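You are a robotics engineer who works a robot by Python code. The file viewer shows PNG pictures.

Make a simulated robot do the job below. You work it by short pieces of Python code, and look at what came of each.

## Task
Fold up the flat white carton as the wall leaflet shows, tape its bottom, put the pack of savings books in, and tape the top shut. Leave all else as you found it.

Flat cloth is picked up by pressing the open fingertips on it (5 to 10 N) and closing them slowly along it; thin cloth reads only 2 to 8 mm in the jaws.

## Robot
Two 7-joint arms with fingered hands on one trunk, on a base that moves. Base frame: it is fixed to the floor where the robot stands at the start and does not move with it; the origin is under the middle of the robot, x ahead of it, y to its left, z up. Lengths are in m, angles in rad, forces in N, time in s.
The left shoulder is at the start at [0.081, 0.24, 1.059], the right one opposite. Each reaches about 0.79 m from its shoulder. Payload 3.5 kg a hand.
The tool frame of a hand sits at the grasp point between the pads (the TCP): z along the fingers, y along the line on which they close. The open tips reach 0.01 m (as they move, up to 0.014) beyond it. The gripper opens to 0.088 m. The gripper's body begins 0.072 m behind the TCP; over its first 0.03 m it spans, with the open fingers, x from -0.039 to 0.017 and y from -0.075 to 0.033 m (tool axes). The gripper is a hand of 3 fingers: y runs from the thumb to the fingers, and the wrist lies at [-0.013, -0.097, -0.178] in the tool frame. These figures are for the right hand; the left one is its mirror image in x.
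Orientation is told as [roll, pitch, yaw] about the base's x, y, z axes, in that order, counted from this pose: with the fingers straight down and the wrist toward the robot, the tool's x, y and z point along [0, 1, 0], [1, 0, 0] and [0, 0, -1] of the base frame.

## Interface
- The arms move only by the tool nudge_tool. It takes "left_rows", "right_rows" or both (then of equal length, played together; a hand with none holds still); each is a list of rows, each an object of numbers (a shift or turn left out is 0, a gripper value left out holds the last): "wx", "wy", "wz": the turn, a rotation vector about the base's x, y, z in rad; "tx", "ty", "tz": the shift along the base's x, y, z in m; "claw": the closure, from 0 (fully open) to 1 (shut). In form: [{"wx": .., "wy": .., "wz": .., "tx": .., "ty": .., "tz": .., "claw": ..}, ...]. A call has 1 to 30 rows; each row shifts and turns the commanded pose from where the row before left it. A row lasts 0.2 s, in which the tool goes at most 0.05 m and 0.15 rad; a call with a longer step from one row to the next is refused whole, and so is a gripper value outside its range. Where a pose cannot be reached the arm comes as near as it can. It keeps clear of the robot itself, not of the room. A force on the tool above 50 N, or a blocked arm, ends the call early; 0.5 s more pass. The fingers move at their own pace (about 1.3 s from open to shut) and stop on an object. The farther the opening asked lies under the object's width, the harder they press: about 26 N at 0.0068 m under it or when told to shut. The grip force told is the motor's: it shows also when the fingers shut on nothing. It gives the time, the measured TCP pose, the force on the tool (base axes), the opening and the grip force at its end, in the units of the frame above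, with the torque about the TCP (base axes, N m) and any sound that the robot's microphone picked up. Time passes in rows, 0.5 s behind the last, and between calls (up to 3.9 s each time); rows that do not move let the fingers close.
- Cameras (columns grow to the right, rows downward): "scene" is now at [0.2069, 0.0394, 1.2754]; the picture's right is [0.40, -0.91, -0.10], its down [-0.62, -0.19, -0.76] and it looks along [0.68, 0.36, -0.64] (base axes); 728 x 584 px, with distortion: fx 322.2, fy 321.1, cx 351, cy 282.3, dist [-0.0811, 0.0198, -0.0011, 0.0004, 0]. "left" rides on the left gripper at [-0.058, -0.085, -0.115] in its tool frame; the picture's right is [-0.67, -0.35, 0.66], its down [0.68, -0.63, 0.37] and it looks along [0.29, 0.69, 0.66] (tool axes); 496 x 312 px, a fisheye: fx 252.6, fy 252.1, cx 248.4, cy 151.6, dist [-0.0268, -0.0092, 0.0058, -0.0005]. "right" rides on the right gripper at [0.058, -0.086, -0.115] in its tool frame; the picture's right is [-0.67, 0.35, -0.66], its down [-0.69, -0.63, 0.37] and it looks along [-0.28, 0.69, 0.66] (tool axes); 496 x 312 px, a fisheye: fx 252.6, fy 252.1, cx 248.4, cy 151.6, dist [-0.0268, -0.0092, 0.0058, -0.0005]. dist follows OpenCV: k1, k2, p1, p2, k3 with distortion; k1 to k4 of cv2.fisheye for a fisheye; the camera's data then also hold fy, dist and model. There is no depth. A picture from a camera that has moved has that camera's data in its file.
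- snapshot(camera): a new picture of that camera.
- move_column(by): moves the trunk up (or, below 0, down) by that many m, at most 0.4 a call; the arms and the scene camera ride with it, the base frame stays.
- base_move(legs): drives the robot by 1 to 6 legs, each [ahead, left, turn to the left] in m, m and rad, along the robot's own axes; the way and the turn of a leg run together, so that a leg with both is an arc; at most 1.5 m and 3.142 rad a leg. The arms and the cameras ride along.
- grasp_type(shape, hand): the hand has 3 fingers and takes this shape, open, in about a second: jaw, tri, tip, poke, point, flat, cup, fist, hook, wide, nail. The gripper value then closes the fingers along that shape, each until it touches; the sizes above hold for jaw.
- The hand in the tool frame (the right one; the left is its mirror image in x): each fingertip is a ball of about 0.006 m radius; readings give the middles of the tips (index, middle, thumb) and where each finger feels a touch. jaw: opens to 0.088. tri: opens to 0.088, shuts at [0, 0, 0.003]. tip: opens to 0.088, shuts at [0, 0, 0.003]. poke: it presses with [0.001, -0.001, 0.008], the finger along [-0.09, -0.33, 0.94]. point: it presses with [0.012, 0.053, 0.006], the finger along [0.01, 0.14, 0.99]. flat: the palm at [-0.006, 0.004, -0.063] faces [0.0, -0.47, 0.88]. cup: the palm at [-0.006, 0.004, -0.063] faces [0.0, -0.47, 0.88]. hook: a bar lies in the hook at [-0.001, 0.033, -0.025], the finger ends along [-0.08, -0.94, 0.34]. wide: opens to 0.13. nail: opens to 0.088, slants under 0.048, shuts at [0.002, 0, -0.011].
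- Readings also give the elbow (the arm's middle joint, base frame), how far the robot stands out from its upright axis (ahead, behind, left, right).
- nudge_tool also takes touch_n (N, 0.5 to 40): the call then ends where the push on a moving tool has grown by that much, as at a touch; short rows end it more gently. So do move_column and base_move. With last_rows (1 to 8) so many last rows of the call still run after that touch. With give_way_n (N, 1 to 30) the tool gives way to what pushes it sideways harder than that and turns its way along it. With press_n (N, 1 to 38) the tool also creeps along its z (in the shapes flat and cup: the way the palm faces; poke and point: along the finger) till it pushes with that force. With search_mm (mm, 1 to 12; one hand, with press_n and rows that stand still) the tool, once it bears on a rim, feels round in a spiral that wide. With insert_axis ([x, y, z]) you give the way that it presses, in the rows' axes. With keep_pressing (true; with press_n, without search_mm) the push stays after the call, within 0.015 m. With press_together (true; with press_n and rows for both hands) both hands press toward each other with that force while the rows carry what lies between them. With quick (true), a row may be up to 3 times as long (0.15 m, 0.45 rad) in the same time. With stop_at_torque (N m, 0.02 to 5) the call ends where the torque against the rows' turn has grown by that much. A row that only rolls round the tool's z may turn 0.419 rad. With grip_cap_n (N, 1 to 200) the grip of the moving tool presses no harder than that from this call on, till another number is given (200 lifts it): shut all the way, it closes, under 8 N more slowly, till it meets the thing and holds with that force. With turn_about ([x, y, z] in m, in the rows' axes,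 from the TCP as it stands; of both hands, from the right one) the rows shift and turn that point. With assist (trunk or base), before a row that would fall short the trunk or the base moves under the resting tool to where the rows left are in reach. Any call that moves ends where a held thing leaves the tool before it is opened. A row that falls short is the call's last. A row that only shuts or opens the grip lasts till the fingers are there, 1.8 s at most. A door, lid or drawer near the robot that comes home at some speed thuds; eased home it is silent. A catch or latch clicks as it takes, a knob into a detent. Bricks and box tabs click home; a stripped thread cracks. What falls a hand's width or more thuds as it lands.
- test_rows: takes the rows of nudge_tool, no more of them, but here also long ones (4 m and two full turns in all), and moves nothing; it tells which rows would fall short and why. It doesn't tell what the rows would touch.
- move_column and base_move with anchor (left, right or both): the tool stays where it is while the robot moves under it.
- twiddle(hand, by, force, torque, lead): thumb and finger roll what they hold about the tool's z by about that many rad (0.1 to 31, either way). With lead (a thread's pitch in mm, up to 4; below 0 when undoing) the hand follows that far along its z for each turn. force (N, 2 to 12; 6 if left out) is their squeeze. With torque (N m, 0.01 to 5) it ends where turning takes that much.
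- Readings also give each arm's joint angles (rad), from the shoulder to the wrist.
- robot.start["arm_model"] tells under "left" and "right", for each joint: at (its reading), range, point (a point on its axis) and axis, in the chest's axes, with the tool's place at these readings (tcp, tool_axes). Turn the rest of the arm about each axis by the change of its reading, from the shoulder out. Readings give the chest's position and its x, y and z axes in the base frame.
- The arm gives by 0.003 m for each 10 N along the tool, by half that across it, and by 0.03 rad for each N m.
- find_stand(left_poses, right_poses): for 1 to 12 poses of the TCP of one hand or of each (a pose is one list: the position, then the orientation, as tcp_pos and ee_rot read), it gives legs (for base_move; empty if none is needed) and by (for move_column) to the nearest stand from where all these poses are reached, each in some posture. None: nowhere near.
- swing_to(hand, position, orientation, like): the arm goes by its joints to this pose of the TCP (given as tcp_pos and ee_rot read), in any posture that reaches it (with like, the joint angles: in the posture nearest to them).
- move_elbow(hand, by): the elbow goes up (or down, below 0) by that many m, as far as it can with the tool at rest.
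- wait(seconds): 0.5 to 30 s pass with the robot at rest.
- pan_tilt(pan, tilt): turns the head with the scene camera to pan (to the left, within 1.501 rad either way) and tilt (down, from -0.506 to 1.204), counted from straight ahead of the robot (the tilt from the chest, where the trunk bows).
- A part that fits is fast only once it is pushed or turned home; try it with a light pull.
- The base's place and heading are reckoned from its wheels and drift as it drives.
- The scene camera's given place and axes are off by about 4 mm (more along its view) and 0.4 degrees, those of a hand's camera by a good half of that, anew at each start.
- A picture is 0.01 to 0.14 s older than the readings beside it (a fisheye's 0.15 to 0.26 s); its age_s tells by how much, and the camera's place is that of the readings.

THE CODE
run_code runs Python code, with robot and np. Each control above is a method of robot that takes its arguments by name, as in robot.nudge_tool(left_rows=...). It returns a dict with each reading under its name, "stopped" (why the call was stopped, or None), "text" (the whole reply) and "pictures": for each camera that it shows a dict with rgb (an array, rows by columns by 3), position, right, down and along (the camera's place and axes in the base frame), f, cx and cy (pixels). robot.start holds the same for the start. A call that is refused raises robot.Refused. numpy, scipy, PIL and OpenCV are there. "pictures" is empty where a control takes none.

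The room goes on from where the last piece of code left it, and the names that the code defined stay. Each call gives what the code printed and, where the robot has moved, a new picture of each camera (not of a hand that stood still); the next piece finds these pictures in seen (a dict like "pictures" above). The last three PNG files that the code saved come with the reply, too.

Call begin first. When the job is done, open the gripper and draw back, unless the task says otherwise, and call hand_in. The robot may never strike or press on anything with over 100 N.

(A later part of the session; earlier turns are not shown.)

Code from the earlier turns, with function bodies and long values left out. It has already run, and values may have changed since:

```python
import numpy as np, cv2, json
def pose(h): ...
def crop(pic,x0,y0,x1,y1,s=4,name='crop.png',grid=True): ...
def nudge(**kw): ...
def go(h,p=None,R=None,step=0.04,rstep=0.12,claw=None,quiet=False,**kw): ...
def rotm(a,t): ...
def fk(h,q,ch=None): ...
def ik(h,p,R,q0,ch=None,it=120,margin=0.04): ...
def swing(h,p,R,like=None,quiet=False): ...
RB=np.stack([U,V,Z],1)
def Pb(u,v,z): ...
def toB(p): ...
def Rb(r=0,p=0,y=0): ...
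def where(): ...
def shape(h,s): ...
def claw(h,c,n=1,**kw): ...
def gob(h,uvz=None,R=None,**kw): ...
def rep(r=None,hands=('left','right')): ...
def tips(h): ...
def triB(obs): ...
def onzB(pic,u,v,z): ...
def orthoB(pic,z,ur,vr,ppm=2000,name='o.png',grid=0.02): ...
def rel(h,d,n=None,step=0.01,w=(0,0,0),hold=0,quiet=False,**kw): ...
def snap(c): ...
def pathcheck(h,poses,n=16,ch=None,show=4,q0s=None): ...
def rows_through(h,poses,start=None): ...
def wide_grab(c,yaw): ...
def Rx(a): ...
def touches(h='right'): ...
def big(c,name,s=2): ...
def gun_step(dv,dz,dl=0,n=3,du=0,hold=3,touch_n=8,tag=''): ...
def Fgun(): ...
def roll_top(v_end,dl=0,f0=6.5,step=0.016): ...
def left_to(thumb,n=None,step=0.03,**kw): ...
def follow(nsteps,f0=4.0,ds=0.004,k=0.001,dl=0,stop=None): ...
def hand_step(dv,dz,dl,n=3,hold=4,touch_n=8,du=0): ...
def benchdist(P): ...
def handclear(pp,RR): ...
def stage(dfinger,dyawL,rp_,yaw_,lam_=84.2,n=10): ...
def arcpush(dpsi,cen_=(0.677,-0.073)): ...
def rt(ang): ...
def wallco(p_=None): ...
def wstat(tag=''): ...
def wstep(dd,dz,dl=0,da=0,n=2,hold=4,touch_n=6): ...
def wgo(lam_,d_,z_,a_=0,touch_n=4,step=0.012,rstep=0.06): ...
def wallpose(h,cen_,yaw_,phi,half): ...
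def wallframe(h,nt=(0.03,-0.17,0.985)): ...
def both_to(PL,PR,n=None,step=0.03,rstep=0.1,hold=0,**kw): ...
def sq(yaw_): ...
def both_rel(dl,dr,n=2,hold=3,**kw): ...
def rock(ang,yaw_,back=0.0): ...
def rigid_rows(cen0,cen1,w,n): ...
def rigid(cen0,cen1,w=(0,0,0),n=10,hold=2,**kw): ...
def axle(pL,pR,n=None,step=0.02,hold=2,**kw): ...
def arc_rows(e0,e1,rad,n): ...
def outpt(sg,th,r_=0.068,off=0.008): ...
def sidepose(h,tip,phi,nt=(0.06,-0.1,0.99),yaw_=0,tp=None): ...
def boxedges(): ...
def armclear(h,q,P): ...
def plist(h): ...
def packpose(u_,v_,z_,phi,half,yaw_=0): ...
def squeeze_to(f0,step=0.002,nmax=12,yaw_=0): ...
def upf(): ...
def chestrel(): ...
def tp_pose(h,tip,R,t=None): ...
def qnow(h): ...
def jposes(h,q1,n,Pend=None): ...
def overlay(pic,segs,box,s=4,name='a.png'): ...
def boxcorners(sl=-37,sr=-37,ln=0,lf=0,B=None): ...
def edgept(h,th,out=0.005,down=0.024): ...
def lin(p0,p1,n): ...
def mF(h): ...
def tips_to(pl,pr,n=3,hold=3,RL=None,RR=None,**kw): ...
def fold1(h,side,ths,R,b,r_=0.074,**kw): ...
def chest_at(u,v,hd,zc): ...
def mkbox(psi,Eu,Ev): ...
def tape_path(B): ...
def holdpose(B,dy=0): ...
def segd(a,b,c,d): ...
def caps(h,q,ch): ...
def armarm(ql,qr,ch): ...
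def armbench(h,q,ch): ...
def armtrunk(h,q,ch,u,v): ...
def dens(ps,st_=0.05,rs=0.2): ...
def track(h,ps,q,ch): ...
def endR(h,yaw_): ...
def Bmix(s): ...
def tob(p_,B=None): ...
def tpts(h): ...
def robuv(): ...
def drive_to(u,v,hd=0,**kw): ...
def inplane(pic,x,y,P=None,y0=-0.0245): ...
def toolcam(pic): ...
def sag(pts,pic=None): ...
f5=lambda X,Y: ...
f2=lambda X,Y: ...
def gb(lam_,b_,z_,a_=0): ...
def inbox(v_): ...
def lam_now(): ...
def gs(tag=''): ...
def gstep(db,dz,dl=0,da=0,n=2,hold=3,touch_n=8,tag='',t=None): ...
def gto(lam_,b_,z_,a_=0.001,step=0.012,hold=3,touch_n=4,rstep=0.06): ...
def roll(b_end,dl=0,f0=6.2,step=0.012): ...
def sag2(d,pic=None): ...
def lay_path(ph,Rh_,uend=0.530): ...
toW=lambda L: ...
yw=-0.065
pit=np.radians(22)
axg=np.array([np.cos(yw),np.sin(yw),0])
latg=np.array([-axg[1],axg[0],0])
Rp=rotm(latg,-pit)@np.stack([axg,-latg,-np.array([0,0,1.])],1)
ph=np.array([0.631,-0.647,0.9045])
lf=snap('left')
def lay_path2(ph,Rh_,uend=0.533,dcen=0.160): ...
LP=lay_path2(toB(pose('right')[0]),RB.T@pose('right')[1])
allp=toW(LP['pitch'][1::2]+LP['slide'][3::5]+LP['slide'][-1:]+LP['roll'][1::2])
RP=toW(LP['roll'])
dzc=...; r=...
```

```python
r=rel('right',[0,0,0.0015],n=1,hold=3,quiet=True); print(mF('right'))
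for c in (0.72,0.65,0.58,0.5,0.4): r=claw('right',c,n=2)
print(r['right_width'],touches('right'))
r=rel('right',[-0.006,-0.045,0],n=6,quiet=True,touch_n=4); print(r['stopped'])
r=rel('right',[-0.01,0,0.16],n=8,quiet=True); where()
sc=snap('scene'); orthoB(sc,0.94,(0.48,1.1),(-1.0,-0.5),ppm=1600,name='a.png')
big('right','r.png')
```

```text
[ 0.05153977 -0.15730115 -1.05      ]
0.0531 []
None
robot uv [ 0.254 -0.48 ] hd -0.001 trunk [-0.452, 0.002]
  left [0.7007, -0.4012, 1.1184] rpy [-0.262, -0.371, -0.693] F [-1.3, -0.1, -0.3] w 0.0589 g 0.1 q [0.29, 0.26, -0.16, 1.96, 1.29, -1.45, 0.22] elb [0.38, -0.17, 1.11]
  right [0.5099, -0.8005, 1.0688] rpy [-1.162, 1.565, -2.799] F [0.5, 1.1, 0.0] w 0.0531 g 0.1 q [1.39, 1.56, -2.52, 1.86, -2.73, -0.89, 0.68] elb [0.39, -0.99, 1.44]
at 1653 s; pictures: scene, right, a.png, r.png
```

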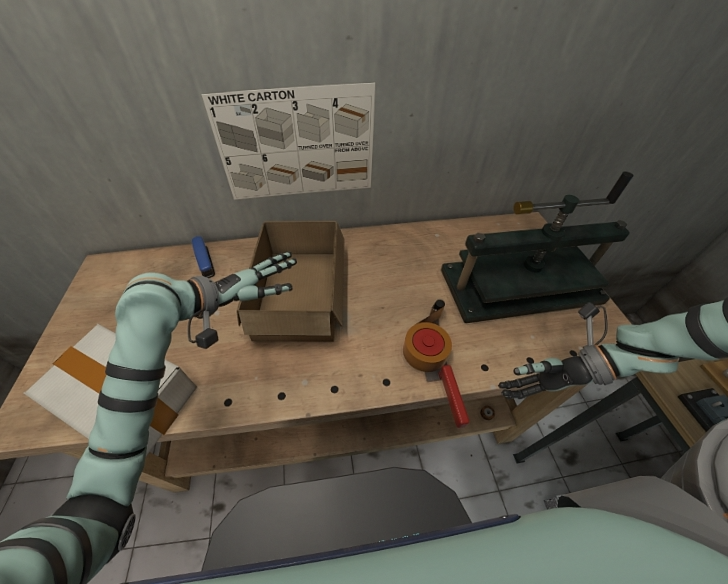

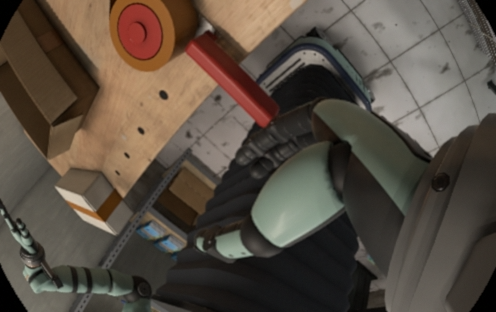

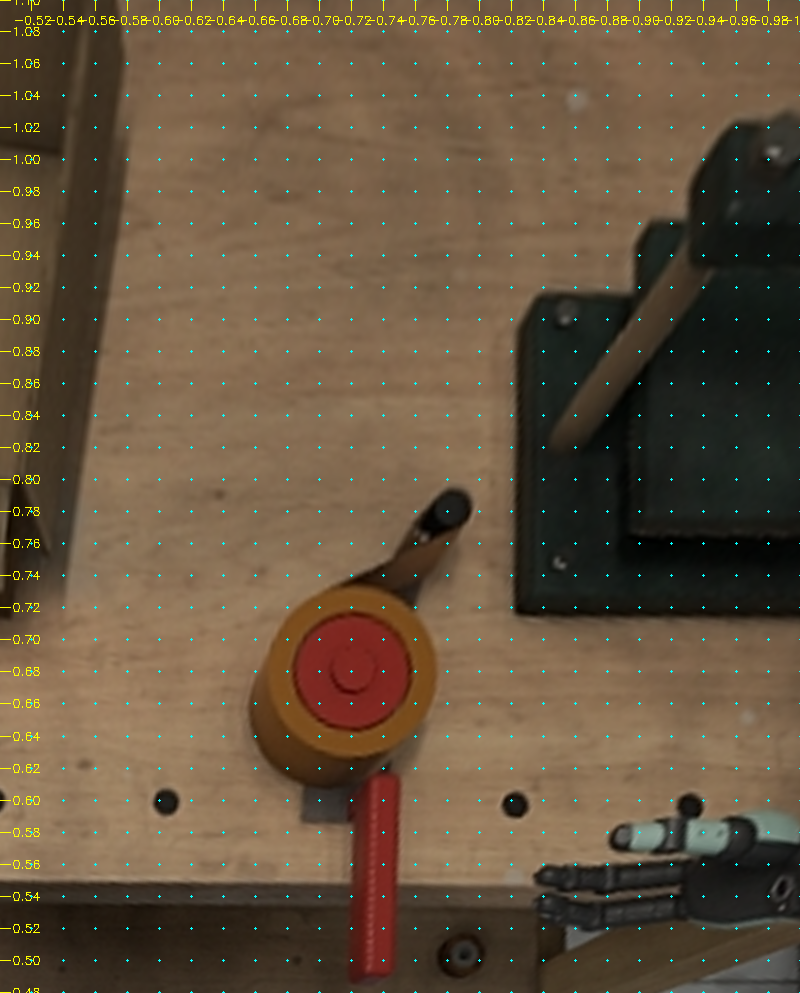

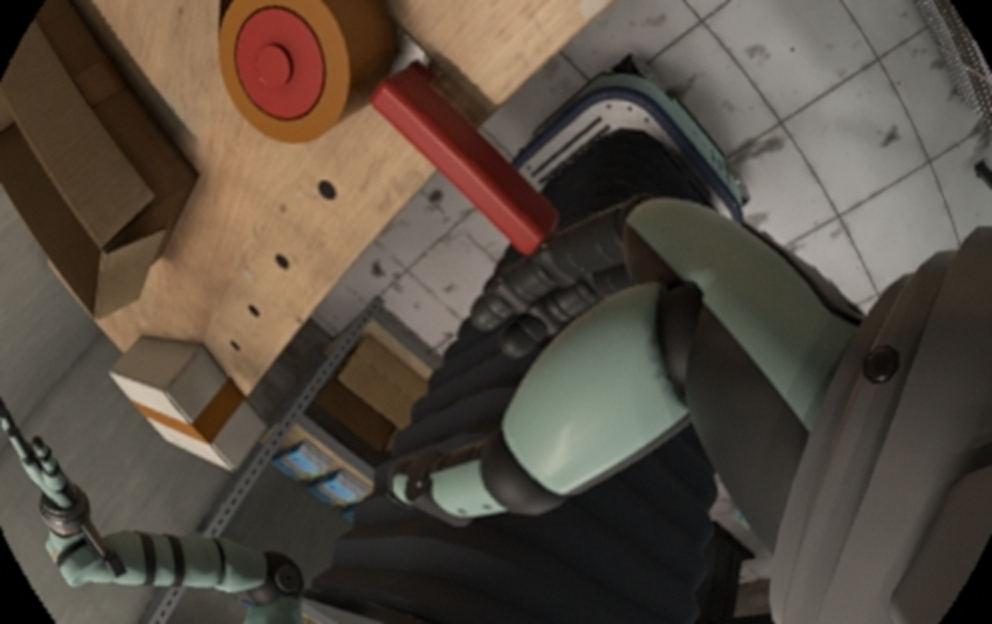

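```python
rc=snap('right'); lf=snap('left')
print(onzB(rc,*f2(272,64),0.946),onzB(lf,*f2(826,229),0.946),triB([(rc,*f2(272,64)),(lf,*f2(826,229)),(sc,429,341)]))
WAY=[((0.682,-0.722),176),((0.668,-0.712),165),((0.665,-0.715),130),((0.665,-0.75),95),((0.69,-0.765),50),((0.74,-0.76),10),((0.846,-0.765),0)]
def gpose(c,g,z=0.925): 
    y=np.radians(g)-0.6; return (Pb(c[0]-0.002*np.cos(y),c[1]-0.002*np.sin(y),z),Rb(0,0,y))
ps=[gpose(*WAY[0],z=1.05)]+[gpose(*w) for w in WAY]+[gpose(*WAY[-1],z=1.05)]
ps,idx=dens(ps,0.05,0.2)
o=pathcheck('right',ps,n=24)
for k,m,qs in o[:3]: print(k,[np.round(toB(fk('right',qs[i])[2][3]),2).tolist() for i in idx if i<len(qs)])
print(idx)
```

```text
[ 0.6831 -0.7349  0.946 ] [ 0.6748 -0.7122  0.946 ] ([0.683, -0.7262, 0.9364], [0.0052, 0.0048, 0.0024])
right 27 / 27 m 0.37 [1.45, 0.86, -1.99, 1.21, -1.02, 1.51, 0.43] -> [1.12, 0.82, -1.33, 1.3, 1.14, -1.39, 1.94] elb [ 0.55 -0.86  1.39] [ 0.53 -0.87  1.32]
right 27 / 27 m 0.31 [0.96, 0.83, -1.04, 1.21, 2.55, -2.03, -1.3] -> [0.66, 0.3, -0.16, 1.28, 0.45, -1.72, 1.35] elb [ 0.51 -0.89  1.28] [ 0.48 -0.78  1.17]
right 20 / 27 m 0.04 [1.53, -0.2, 2.16, 1.21, 0.69, 2.32, -0.96] -> [1.48, -0.36, 2.53, 1.59, 2.66, 0.75, 1.29] elb [ 0.56 -0.61  1.33] [ 0.53 -0.57  1.3 ]
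right 20 / 27 m 0.04 [1.44, -0.25, 1.96, 1.21, -0.43, -2.53, -2.23] -> [1.48, -0.36, 2.52, 1.58, -0.09, -0.75, -1.46] elb [ 0.55 -0.6   1.31] [ 0.53 -0.57  1.3 ]
27 [[0.55, -0.86, 1.39], [0.55, -0.82, 1.28], [0.53, -0.85, 1.28], [0.49, -0.91, 1.28], [0.45, -0.95, 1.3], [0.5, -0.92, 1.35], [0.5, -0.9, 1.28], [0.53, -0.82, 1.25], [0.53, -0.87, 1.32]]
27 [[0.51, -0.89, 1.28], [0.51, -0.83, 1.22], [0.48, -0.85, 1.21], [0.43, -0.9, 1.19], [0.37, -0.93, 1.18], [0.34, -0.91, 1.15], [0.37, -0.81, 1.11], [0.48, -0.77, 1.16], [0.48, -0.78, 1.17]]
20 [[0.56, -0.61, 1.33], [0.54, -0.67, 1.25], [0.54, -0.64, 1.25], [0.53, -0.62, 1.25], [0.53, -0.62, 1.25], [0.53, -0.59, 1.28]]
[0, 3, 4, 8, 12, 16, 20, 23, 26]
at 1653 s; pictures: none, as the robot has not moved
```

```python
r=gob('right',[0.55,-0.76,1.2],step=0.03)
shape('right','wide')
WAY[0]=((0.683,-0.726),176)
H0=gpose(*WAY[0],z=1.15)
for sd in ([0.96,0.83,-1.04,1.21,2.55,-2.03,-1.3],[1.45,0.86,-1.99,1.21,-1.02,1.51,0.43]):
    qH,e=ik('right',*H0,sd); print(np.round(qH,2),e)
    print([np.round(toB(p_),2).tolist() for p_,R_ in jposes('right',qH,10)])
print([np.round(q,2).tolist() for q in o[0][2][::2]])
```

```text
t 1653.6 stopped: None
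  right [0.5231, -0.7878, 1.1063] rpy [-1.313, 1.563, -2.948] F [0.1, 0.5, -0.5] M [-0.0, -0.03, -0.02] w 0.0531 g 0.0 q [1.58, 1.64, -2.58, 1.94, -2.86, -0.88, 0.85] elb [0.37, -1.0, 1.46]
  >> right hand out of reach, approached as far as the arm can: row 2 (row 2: joint 3, 5 at its end (1 is at the shoulder); short by 0.016 m and 0.0 rad)
[ 1.11  0.97 -1.06  1.36  2.79 -2.15 -1.11] 6.88176790322087e-05
[[0.62, -0.77, 1.17], [0.71, -0.78, 1.25], [0.78, -0.82, 1.31], [0.83, -0.89, 1.35], [0.84, -0.95, 1.34], [0.83, -0.99, 1.29], [0.81, -0.98, 1.21], [0.77, -0.93, 1.15], [0.72, -0.83, 1.12], [0.69, -0.73, 1.15]]
[ 1.65  0.99 -2.    1.36 -1.04  1.65  0.47] 9.370722584569555e-05
[[0.61, -0.81, 1.1], [0.68, -0.84, 1.1], [0.73, -0.87, 1.1], [0.77, -0.89, 1.09], [0.78, -0.91, 1.09], [0.78, -0.91, 1.09], [0.77, -0.89, 1.09], [0.74, -0.85, 1.09], [0.71, -0.79, 1.11], [0.69, -0.73, 1.15]]
[[1.45, 0.86, -1.99, 1.21, -1.02, 1.51, 0.43], [1.23, 0.71, -1.88, 0.97, -1.12, 1.52, 0.36], [1.09, 0.72, -1.75, 0.98, -1.14, 1.36, 0.56], [1.01, 0.83, -1.63, 1.13, -1.11, 1.15, 0.89], [0.93, 0.93, -1.56, 1.29, -1.09, 0.89, 1.24], [0.87, 1.03, -1.53, 1.41, -1.08, 0.64, 1.57], [0.88, 1.11, -1.62, 1.53, -1.09, 0.34, 1.99], [1.22, 1.04, -2.16, 1.62, -0.63, -0.21, 2.36], [1.21, 1.02, -2.13, 1.68, 0.05, -0.53, 2.18], [1.1, 0.98, -1.9, 1.65, 0.48, -0.82, 2.12], [0.99, 0.88, -1.66, 1.54, 0.75, -1.14, 2.22], [1.0, 0.71, -1.53, 1.16, 0.89, -1.09, 2.02], [1.05, 0.68, -1.43, 1.07, 1.0, -1.17, 1.92], [1.12, 0.82, -1.33, 1.3, 1.14, -1.39, 1.94]]
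at 1654 s; pictures: scene, right
```

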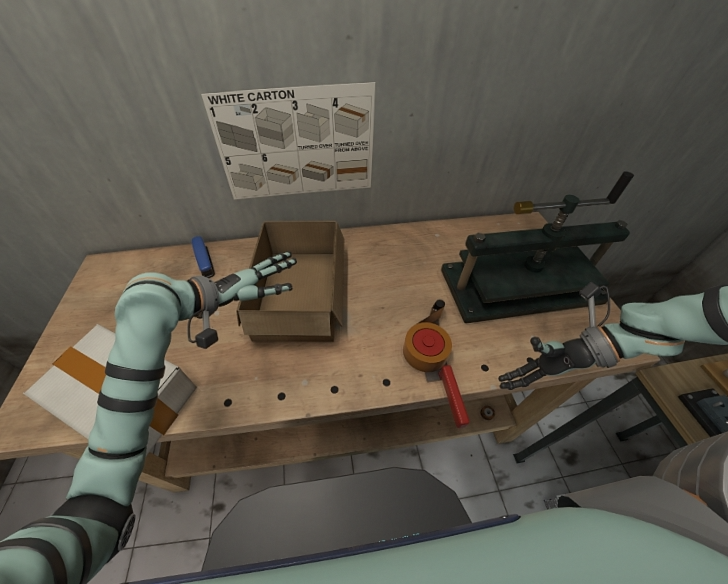

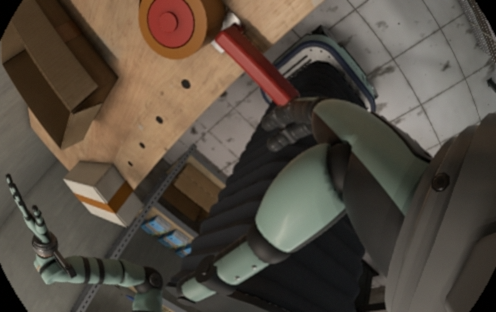

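```python
for tg in ((0.58,-0.66,1.27),(0.62,-0.62,1.30),(0.55,-0.62,1.22)):
    P_=(Pb(*tg),H0[1]); qH,e=ik('right',*P_,[1.65,0.99,-2.0,1.6,-1.04,1.65,0.47]); print(tg,np.round(qH,2),round(e,4))
    print([np.round(toB(p_),2).tolist() for p_,R_ in jposes('right',qH,8)])
# press crank / beam extents
for nm,(x,y) in (('crank knob',(524,208)),('beam end',(475,242))):
    print(nm,[onzB(sc,x,y,z).round(2).tolist() for z in (1.04,1.1,1.15)])
print(triB([(sc,524,208),(lf,*f2(640,0))]),triB([(sc,475,238),(lf,*f2(655,64))]))
```

```text
(0.58, -0.66, 1.27) [ 1.95  1.22 -1.91  1.92 -0.96  1.54  0.92] 0.0001
[[0.63, -0.79, 1.12], [0.7, -0.8, 1.14], [0.75, -0.81, 1.15], [0.76, -0.81, 1.16], [0.75, -0.79, 1.17], [0.71, -0.76, 1.18], [0.65, -0.71, 1.21], [0.58, -0.66, 1.27]]
(0.62, -0.62, 1.3) [ 1.98  1.05 -1.86  1.7  -0.92  1.64  0.89] 0.0002
[[0.64, -0.79, 1.12], [0.72, -0.81, 1.14], [0.78, -0.82, 1.16], [0.8, -0.82, 1.17], [0.79, -0.79, 1.18], [0.75, -0.74, 1.2], [0.69, -0.68, 1.24], [0.62, -0.62, 1.3]]
(0.55, -0.62, 1.22) [ 1.87  1.13 -1.9   2.05 -0.93  1.26  1.11] 0.0
[[0.62, -0.78, 1.12], [0.69, -0.77, 1.13], [0.73, -0.77, 1.14], [0.74, -0.76, 1.14], [0.73, -0.73, 1.14], [0.69, -0.7, 1.15], [0.63, -0.66, 1.17], [0.55, -0.62, 1.22]]
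crank knob [[1.01, -1.1, 1.04], [0.93, -1.03, 1.1], [0.87, -0.97, 1.15]]
beam end [[0.89, -0.89, 1.04], [0.82, -0.85, 1.1], [0.77, -0.81, 1.15]]
([0.8492, -0.9563, 1.1631], [0.0006, 0.0006]) ([0.831, -0.8507, 1.1001], [0.0034, 0.0034])
at 1654 s; pictures: none, as the robot has not moved
```

```python
r=gob('left',[0.66,-0.30,1.15],step=0.03)
P_=(Pb(0.55,-0.62,1.22),H0[1]); qH,e=ik('right',*P_,[1.87,1.13,-1.9,2.05,-0.93,1.26,1.11])
r=swing('right',*P_,like=qH)
r=go('right',*gpose(*WAY[0],z=1.12),step=0.03,quiet=True); 
r=go('right',*gpose(*WAY[0],z=0.99),step=0.015,quiet=True,touch_n=4); rep(r,('right',))
rc=big('right','r.png'); sc=big('scene','s.png')
ps,idx=dens([pose('right')]+[gpose(*w) for w in WAY],0.05,0.2); print(len(ps)); print(robot.test_rows(right_rows=rows_through('right',ps[1:]))['text'][:300])
```

```text
t 1655.9 stopped: None
  left [0.6581, -0.297, 1.1523] rpy [-0.264, -0.371, -0.693] F [-0.7, 0.4, 0.0] M [0.03, -0.01, 0.0] w 0.0589 g 0.1 q [0.15, 0.51, 0.05, 2.12, 1.64, -1.54, 0.24] elb [0.34, -0.09, 1.12]
t 1658.3 stopped: None
  right p [0.6199, -0.5482, 1.2209] rpy [0.002, -0.001, 2.593] F [-0.5, 1.3, 0.4] M [-0.01, 0.0, 0.01] w 0.1294 g 0.1 wide
  q [1.854, 1.148, -1.866, 2.068, -0.953, 1.276, 1.126]
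t 1665.9 stopped: None
  right [0.6855, -0.726, 0.9916] rpy [-0.004, 0.002, 2.473] F [-0.5, 0.7, 0.1] M [-0.04, -0.01, -0.01] w 0.1294 g 0.0 q [1.33, 0.77, -1.98, 1.08, -1.02, 1.46, 0.37] elb [0.55, -0.85, 1.35]
23
every row is in reach
right fingertips at the last pose, as now bent (base frame): [[0.995, -0.688, 0.936], [0.989, -0.7, 0.936], [0.867, -0.626, 0.937]]
at 1666 s; pictures: scene, right, left, r.png, s.png
```

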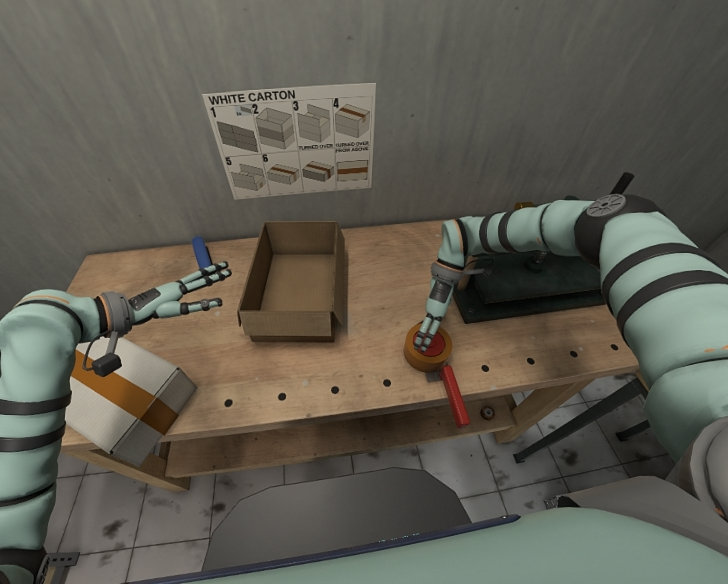

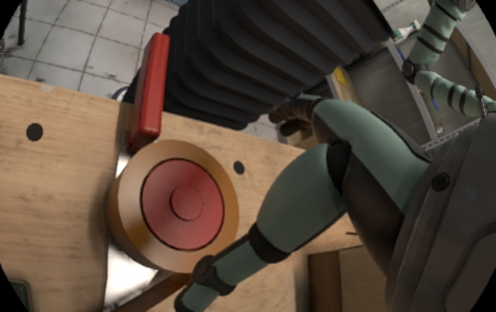

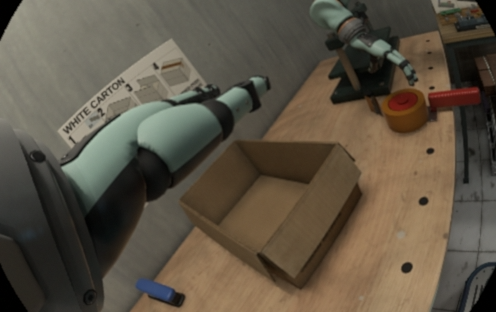

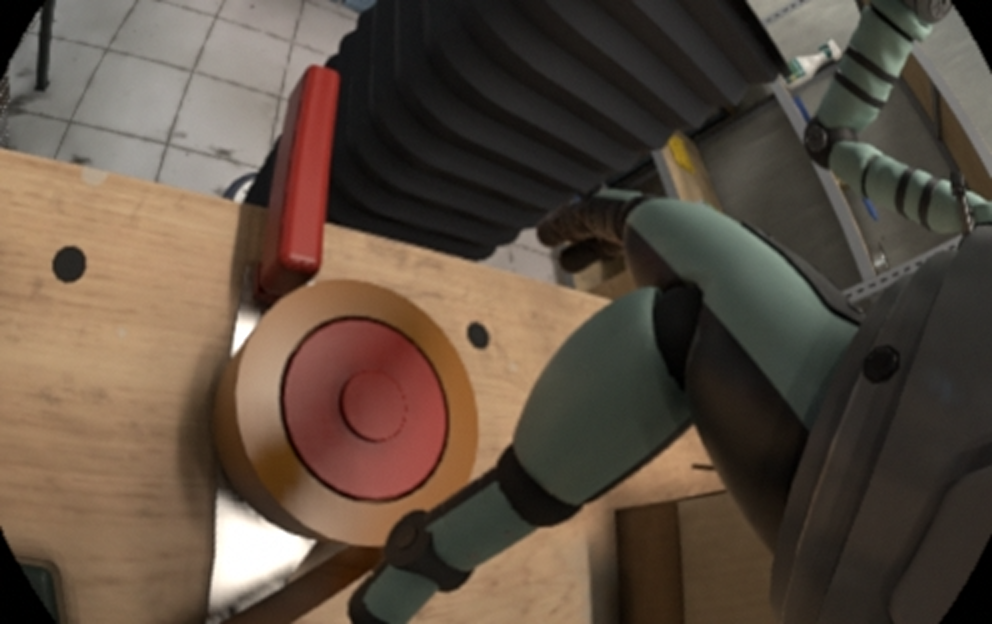

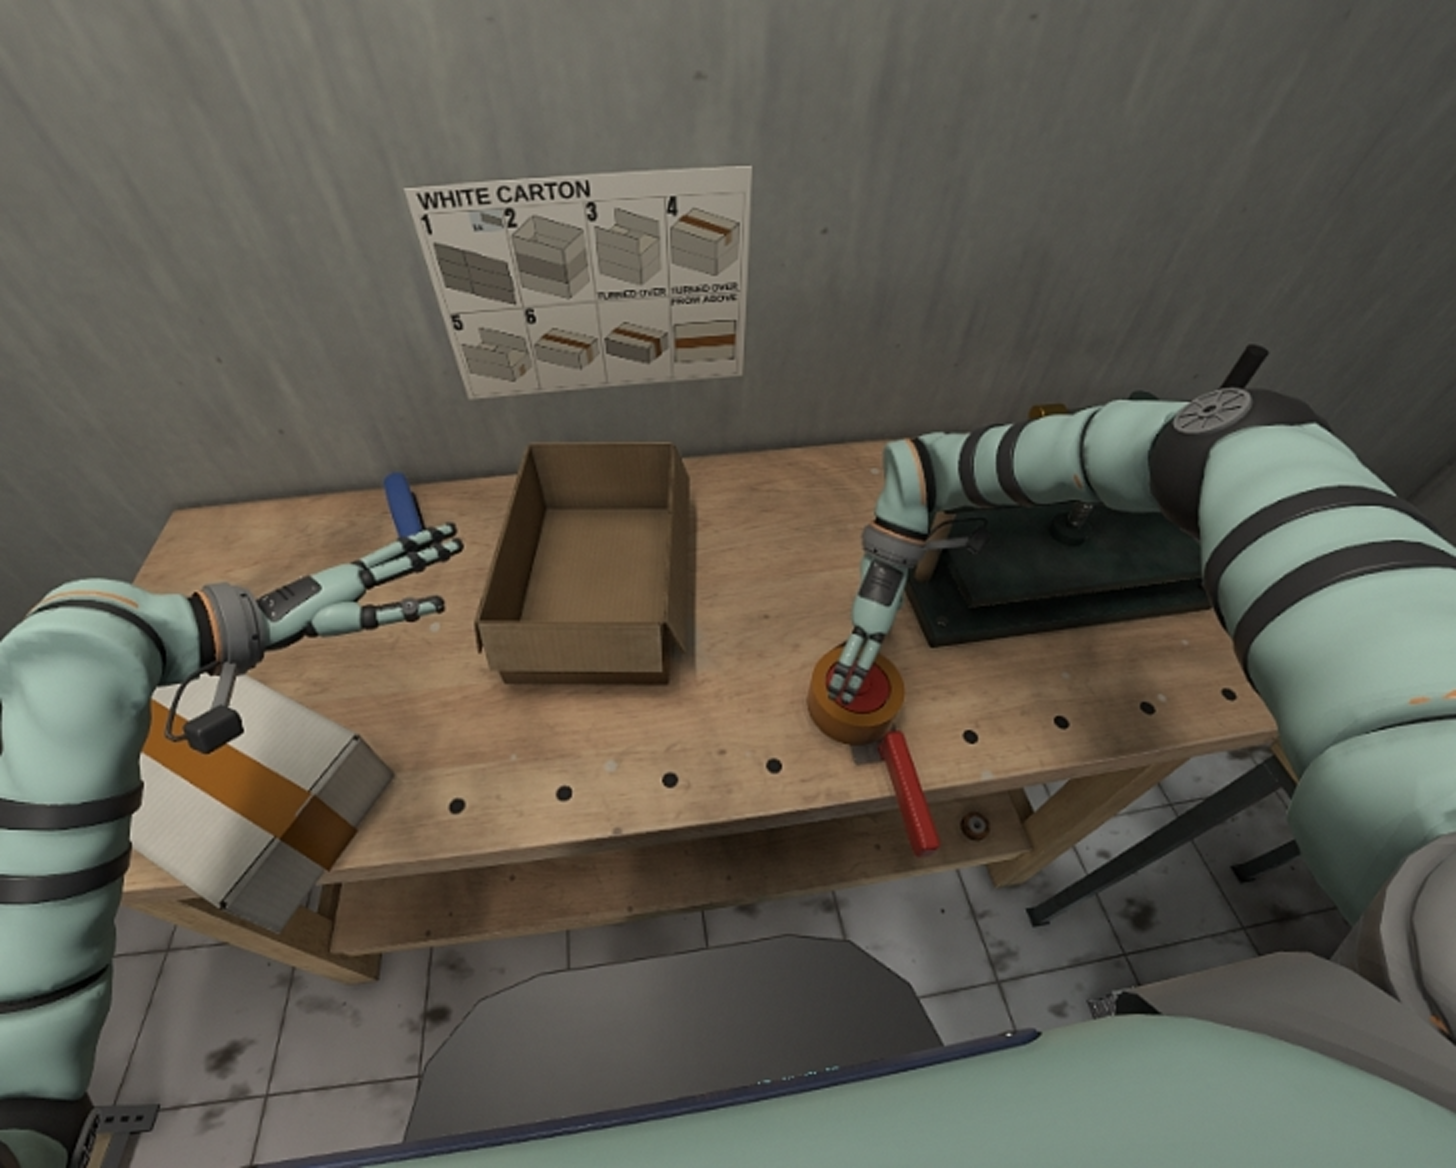

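```python
pts=np.array([onzB(rc,*f2(X,Y),0.9365) for X,Y in ((283,400),(350,317),(447,410),(378,498),(305,340),(425,470))])[:,:2]
A_=np.c_[2*pts,np.ones(len(pts))]; s_=np.linalg.lstsq(A_,(pts**2).sum(1),rcond=None)[0]; c_=s_[:2]; print(c_,np.sqrt(s_[2]+c_@c_))
h0,h1=onzB(rc,*f2(303,258),0.927),onzB(rc,*f2(322,72),0.927); gyaw=np.degrees(np.arctan2(*(h1-h0)[[1,0]])); print(h0,h1,gyaw)
WAY[0]=((c_[0],c_[1]),176.0)
wide_grab(c_,np.radians(176)-0.6)
print(np.round(tips('right'),3)); big('right','r.png'); big('left','l.png')
```

```text
[ 0.67824986 -0.73150145] 0.03590942382254563
[ 0.6153 -0.756   0.927 ] [ 0.4958 -0.7542  0.927 ] 179.13703259922946
t 1667.0 stopped: None
  right [0.6789, -0.7334, 0.9387] rpy [-0.002, 0.001, 2.471] F [-0.1, -0.1, 0.4] M [0.04, -0.03, 0.03] w 0.1294 g 0.0 q [1.21, 0.68, -1.97, 0.92, -1.02, 1.46, 0.29] elb [0.55, -0.83, 1.31]
t 1669.7 stopped: None
  right [0.6816, -0.7346, 0.9143] rpy [-0.001, -0.001, 2.463] F [0.7, 1.0, 0.3] M [0.01, 0.01, 0.0] w 0.1294 g 0.0 q [1.15, 0.61, -1.97, 0.76, -1.01, 1.5, 0.23] elb [0.55, -0.82, 1.28]
t 1672.9 stopped: None
  right [0.6822, -0.7342, 0.9172] rpy [-0.001, -0.001, 2.463] F [-0.7, 1.0, 2.2] M [0.01, -0.01, 0.0] w 0.1212 g 5.3 q [1.15, 0.61, -1.97, 0.77, -1.01, 1.5, 0.23] elb [0.55, -0.82, 1.28]
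  >> left_mean force: [-0.41, -0.21, -0.01]
  >> right_mean force: [-0.35, 1.14, 2.69]
  >> right_touch: [[0.007, 0.0579, -0.0167], -, [-0.0015, -0.0482, -0.0171]]
[[ 0.63  -0.698  0.924]
 [ 0.639 -0.687  0.923]
 [ 0.733 -0.775  0.927]]
at 1673 s; pictures: scene, right, r.png, l.png
```

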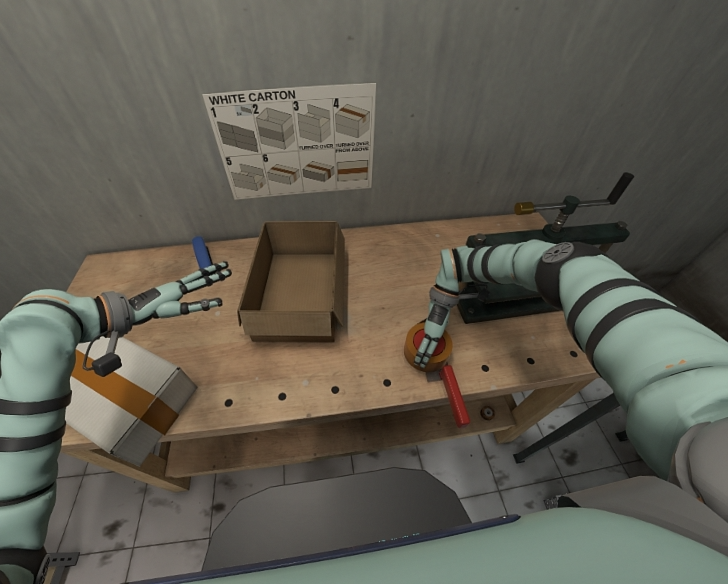

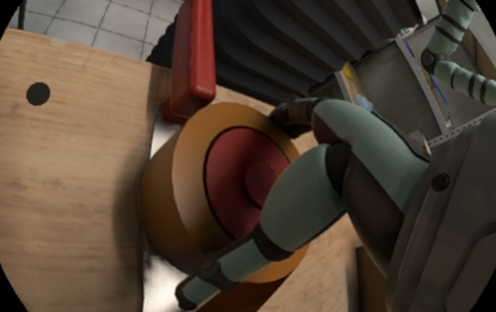

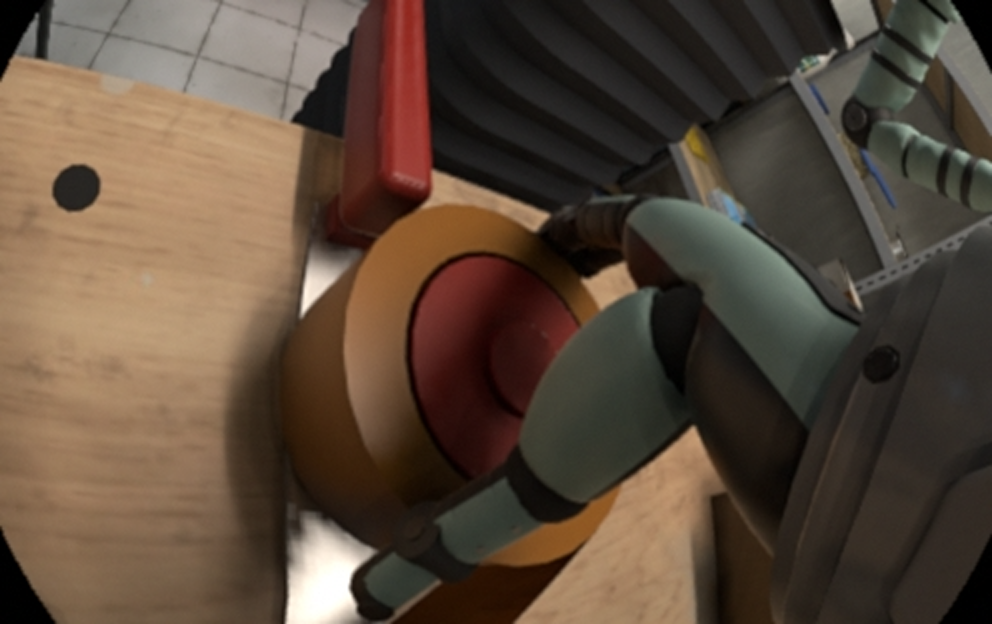

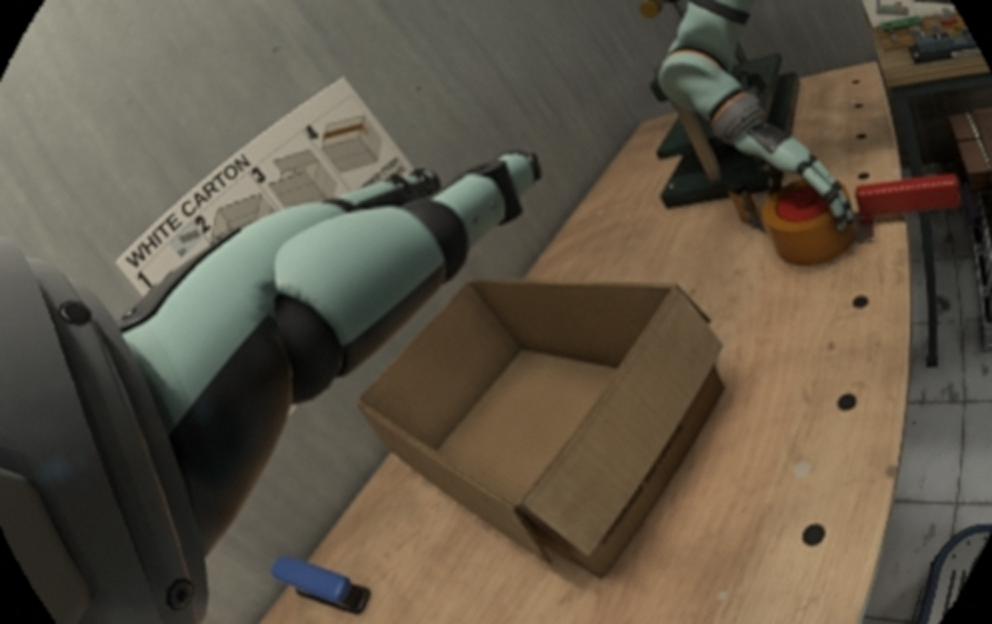

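```python
r=claw('right',0.6,n=4); rep(r,('right',))
ZG=float(toB(pose('right')[0])[2]); off=toB(pose('right')[0])[:2]-toB(gpose(*WAY[0])[0])[:2]; print(ZG,off)
WAY[1]=((0.668,-0.716),165)
def slide_to(ws):
    ps,idx=dens([pose('right')]+[gpose(*w,z=ZG) for w in ws],0.01,0.06)
    for i in range(1,len(ps),28):
        r_=nudge(right_rows=rows_through('right',ps[i:i+28])+[{'tx':0.}]*2)
        if r_['stopped']: break
    rep(r_,('right',)); return r_
r=slide_to(WAY[1:3])
big('right','r.png'); big('left','l.png')
```

```text
t 1673.9 stopped: None
  right [0.6822, -0.7342, 0.9172] rpy [-0.001, -0.001, 2.463] F [-0.3, 0.4, 2.2] M [-0.01, 0.03, -0.01] w 0.1207 g 4.9 q [1.15, 0.61, -1.97, 0.77, -1.01, 1.5, 0.23] elb [0.55, -0.82, 1.28]
  >> left_mean force: [-0.21, -0.29, -0.27]
  >> right_mean force: [-0.56, 0.97, 2.16]
  >> right_touch: [[0.0056, 0.0581, -0.0165], -, [-0.0003, -0.0483, -0.0175]]
0.9172 [ 0.00238972 -0.00150568]
t 1677.8 stopped: None
  right [0.6642, -0.7149, 0.9196] rpy [0.006, -0.006, 1.675] F [-0.1, 0.0, 4.7] M [0.27, 0.04, 0.12] w 0.1052 g 18.9 q [1.07, 0.91, -1.83, 1.28, -0.74, 0.78, 1.08] elb [0.51, -0.9, 1.31]
  >> left_mean force: [-0.08, -0.16, 0.25]
  >> right_mean force: [-0.5, -0.04, 3.74]
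  >> right_touch: [[0.0053, 0.0515, -0.0136], [-0.0089, 0.0526, -0.0012], [0.0, -0.0537, -0.0157]]
at 1678 s; pictures: scene, right, r.png, l.png
```

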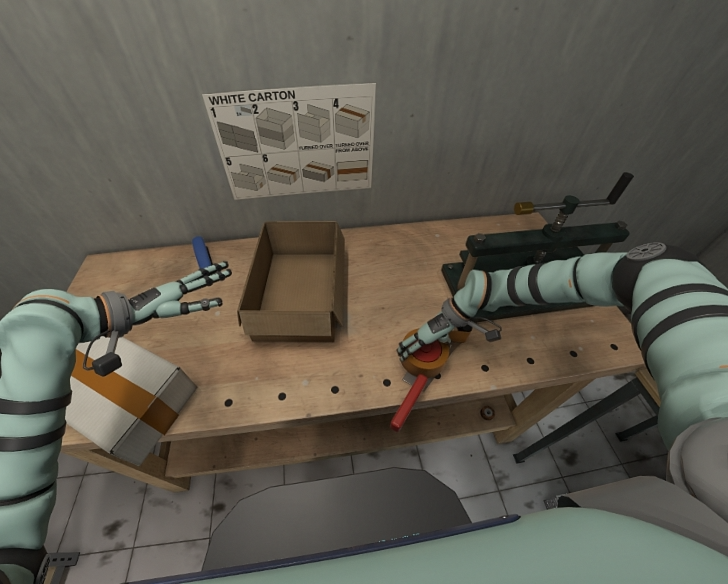

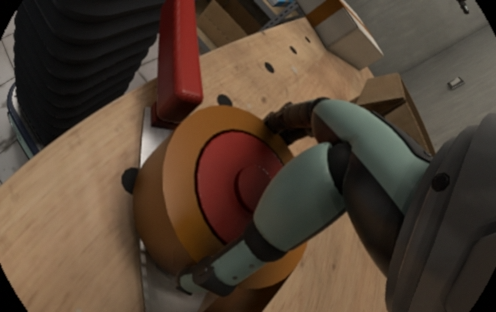

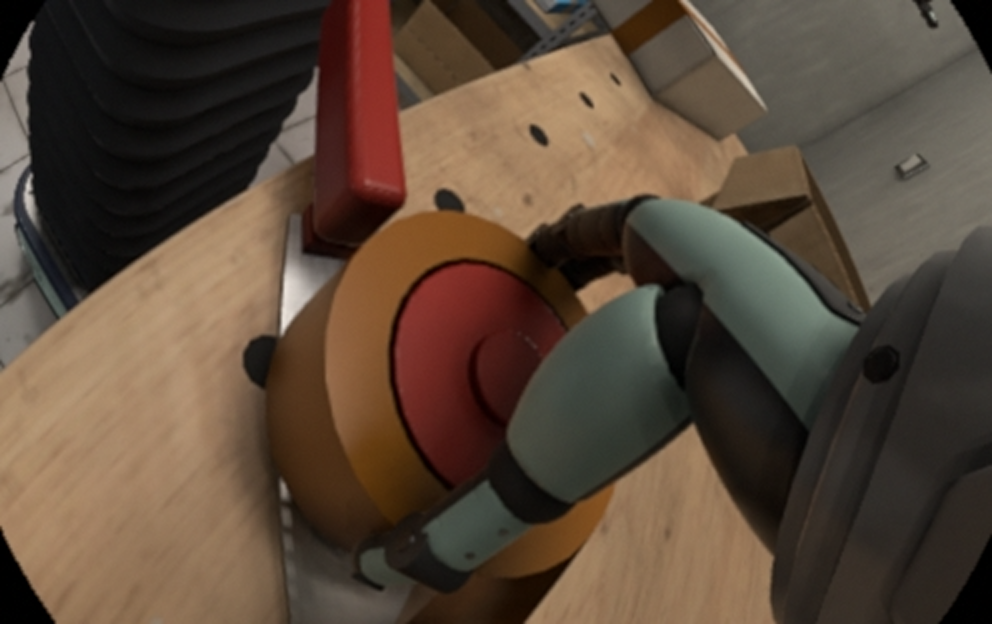

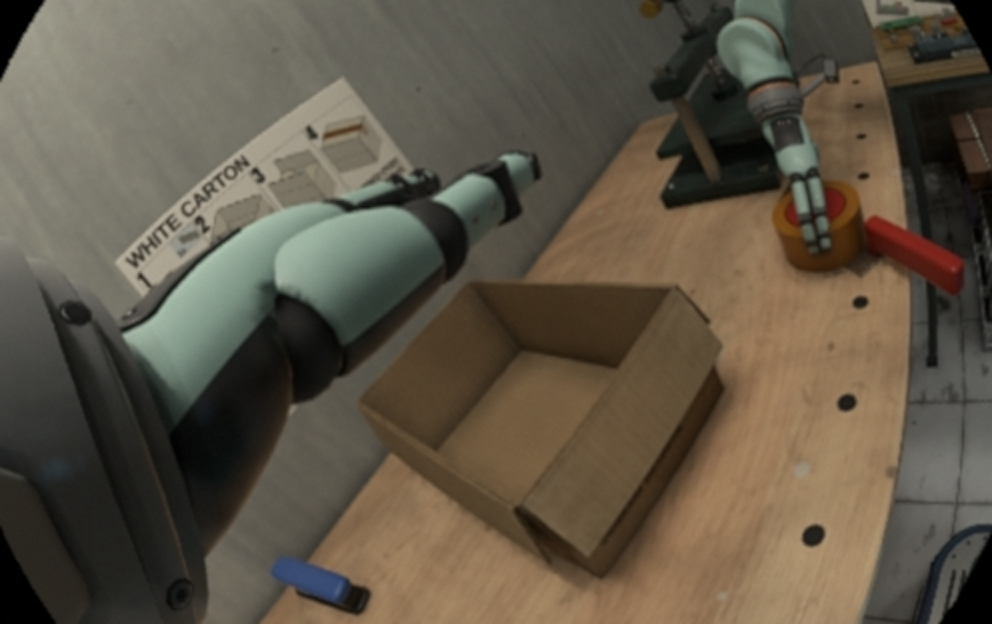

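```python
ZG=0.9200
r=slide_to(WAY[3:4])
if not r['stopped'] and r['right_width']>0.09: r=slide_to(WAY[4:5])
big('right','r.png'); big('left','l.png')
```

```text
t 1680.5 stopped: None
  right [0.6634, -0.7505, 0.9191] rpy [-0.001, 0.001, 1.059] F [-2.4, 3.7, 8.4] M [0.35, -0.14, 0.15] w 0.104 g 26.4 q [1.02, 1.09, -1.86, 1.52, -0.52, 0.23, 1.57] elb [0.48, -0.94, 1.32]
  >> left_mean force: [0.14, -0.3, 0.53]
  >> right_mean force: [-1.65, 2.83, 8.34]
  >> right_touch: [[0.0061, 0.0536, -0.0139], [-0.0087, 0.0533, -0.0009], [0.0002, -0.0523, -0.0151]]
t 1684.0 stopped: None
  right [0.6879, -0.7665, 0.9195] rpy [0.004, 0.002, 0.273] F [-0.5, 1.1, 9.8] M [0.13, -0.24, 0.08] w 0.1026 g 26.0 q [1.13, 1.05, -2.03, 1.67, 0.08, -0.51, 2.07] elb [0.49, -0.93, 1.34]
  >> left_mean force: [0.46, -0.15, 0.01]
  >> right_mean force: [-1.52, 0.86, 8.54]
  >> right_touch: [[0.0058, 0.0521, -0.0128], [-0.009, 0.0539, 0.0003], [-0.0003, -0.0532, -0.015]]
at 1684 s; pictures: scene, right, r.png, l.png
```

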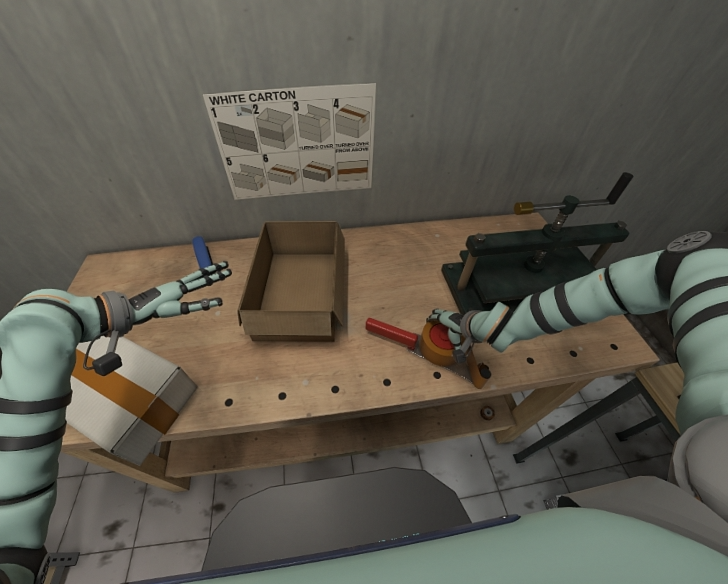

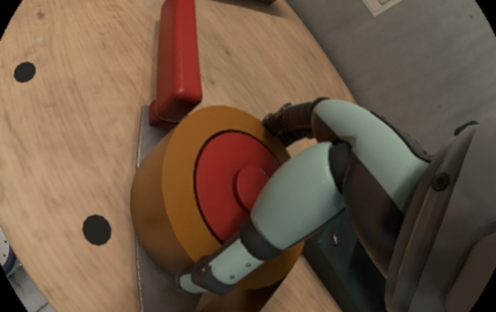

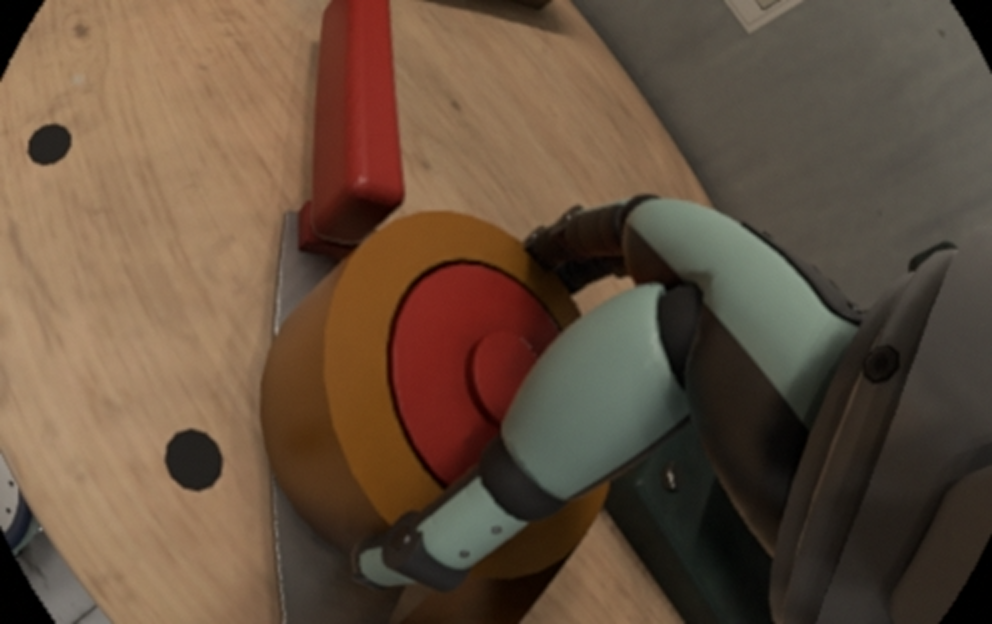

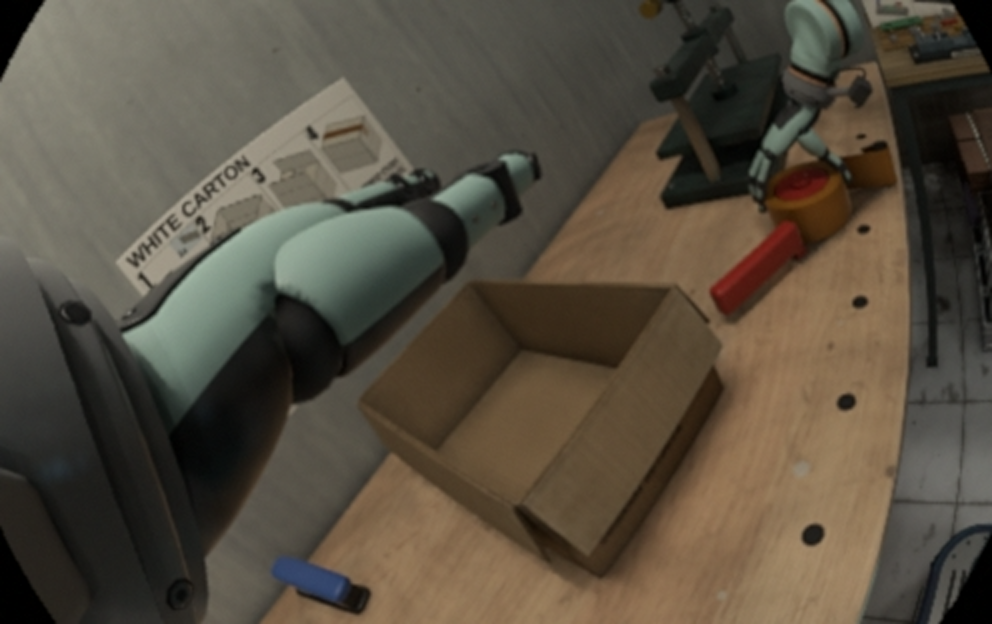

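```python
rc=snap('right')
def circ(pic,px,z):
    pts=np.array([onzB(pic,*f2(X,Y),z) for X,Y in px])[:,:2]; A_=np.c_[2*pts,np.ones(len(pts))]; s_=np.linalg.lstsq(A_,(pts**2).sum(1),rcond=None)[0]; return s_[:2],np.sqrt(s_[2]+s_[:2]@s_[:2])
c_,rad=circ(rc,((390,355),(410,290),(470,261),(530,290),(405,430),(440,482)),0.9365); print(c_,rad,toB(pose('right')[0]))
h0,h1=onzB(rc,*f2(378,180),0.927),onzB(rc,*f2(372,10),0.927); gyaw=np.degrees(np.arctan2(*(h1-h0)[[1,0]])); print(gyaw)
ZG=0.9205
r=slide_to([((0.73,-0.762),10),((0.78,-0.762),-2)])
sc=snap('scene'); orthoB(sc,0.92,(0.55,1.15),(-1.0,-0.5),ppm=1600,name='a.png'); big('left','l.png')
```

```text
[ 0.68707867 -0.76608513] 0.03649688435443532 [ 0.68789215 -0.76646099  0.9195    ]
56.22515038213653
t 1688.1 stopped: None
  right [0.7795, -0.7646, 0.9219] rpy [-0.001, -0.002, -0.635] F [-2.1, 1.1, 3.6] M [-0.05, -0.25, 0.05] w 0.1027 g 26.1 q [1.17, 0.73, -1.9, 1.3, 0.97, -1.08, 2.38] elb [0.54, -0.85, 1.3]
  >> left_mean force: [0.05, 0.38, 0.19]
  >> right_mean force: [-1.8, 0.48, 3.81]
  >> right_touch: [[0.0057, 0.0517, -0.0132], [-0.0088, 0.0523, 0.0004], [0.0, -0.0541, -0.0149]]
at 1688 s; pictures: scene, right, a.png, l.png
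```

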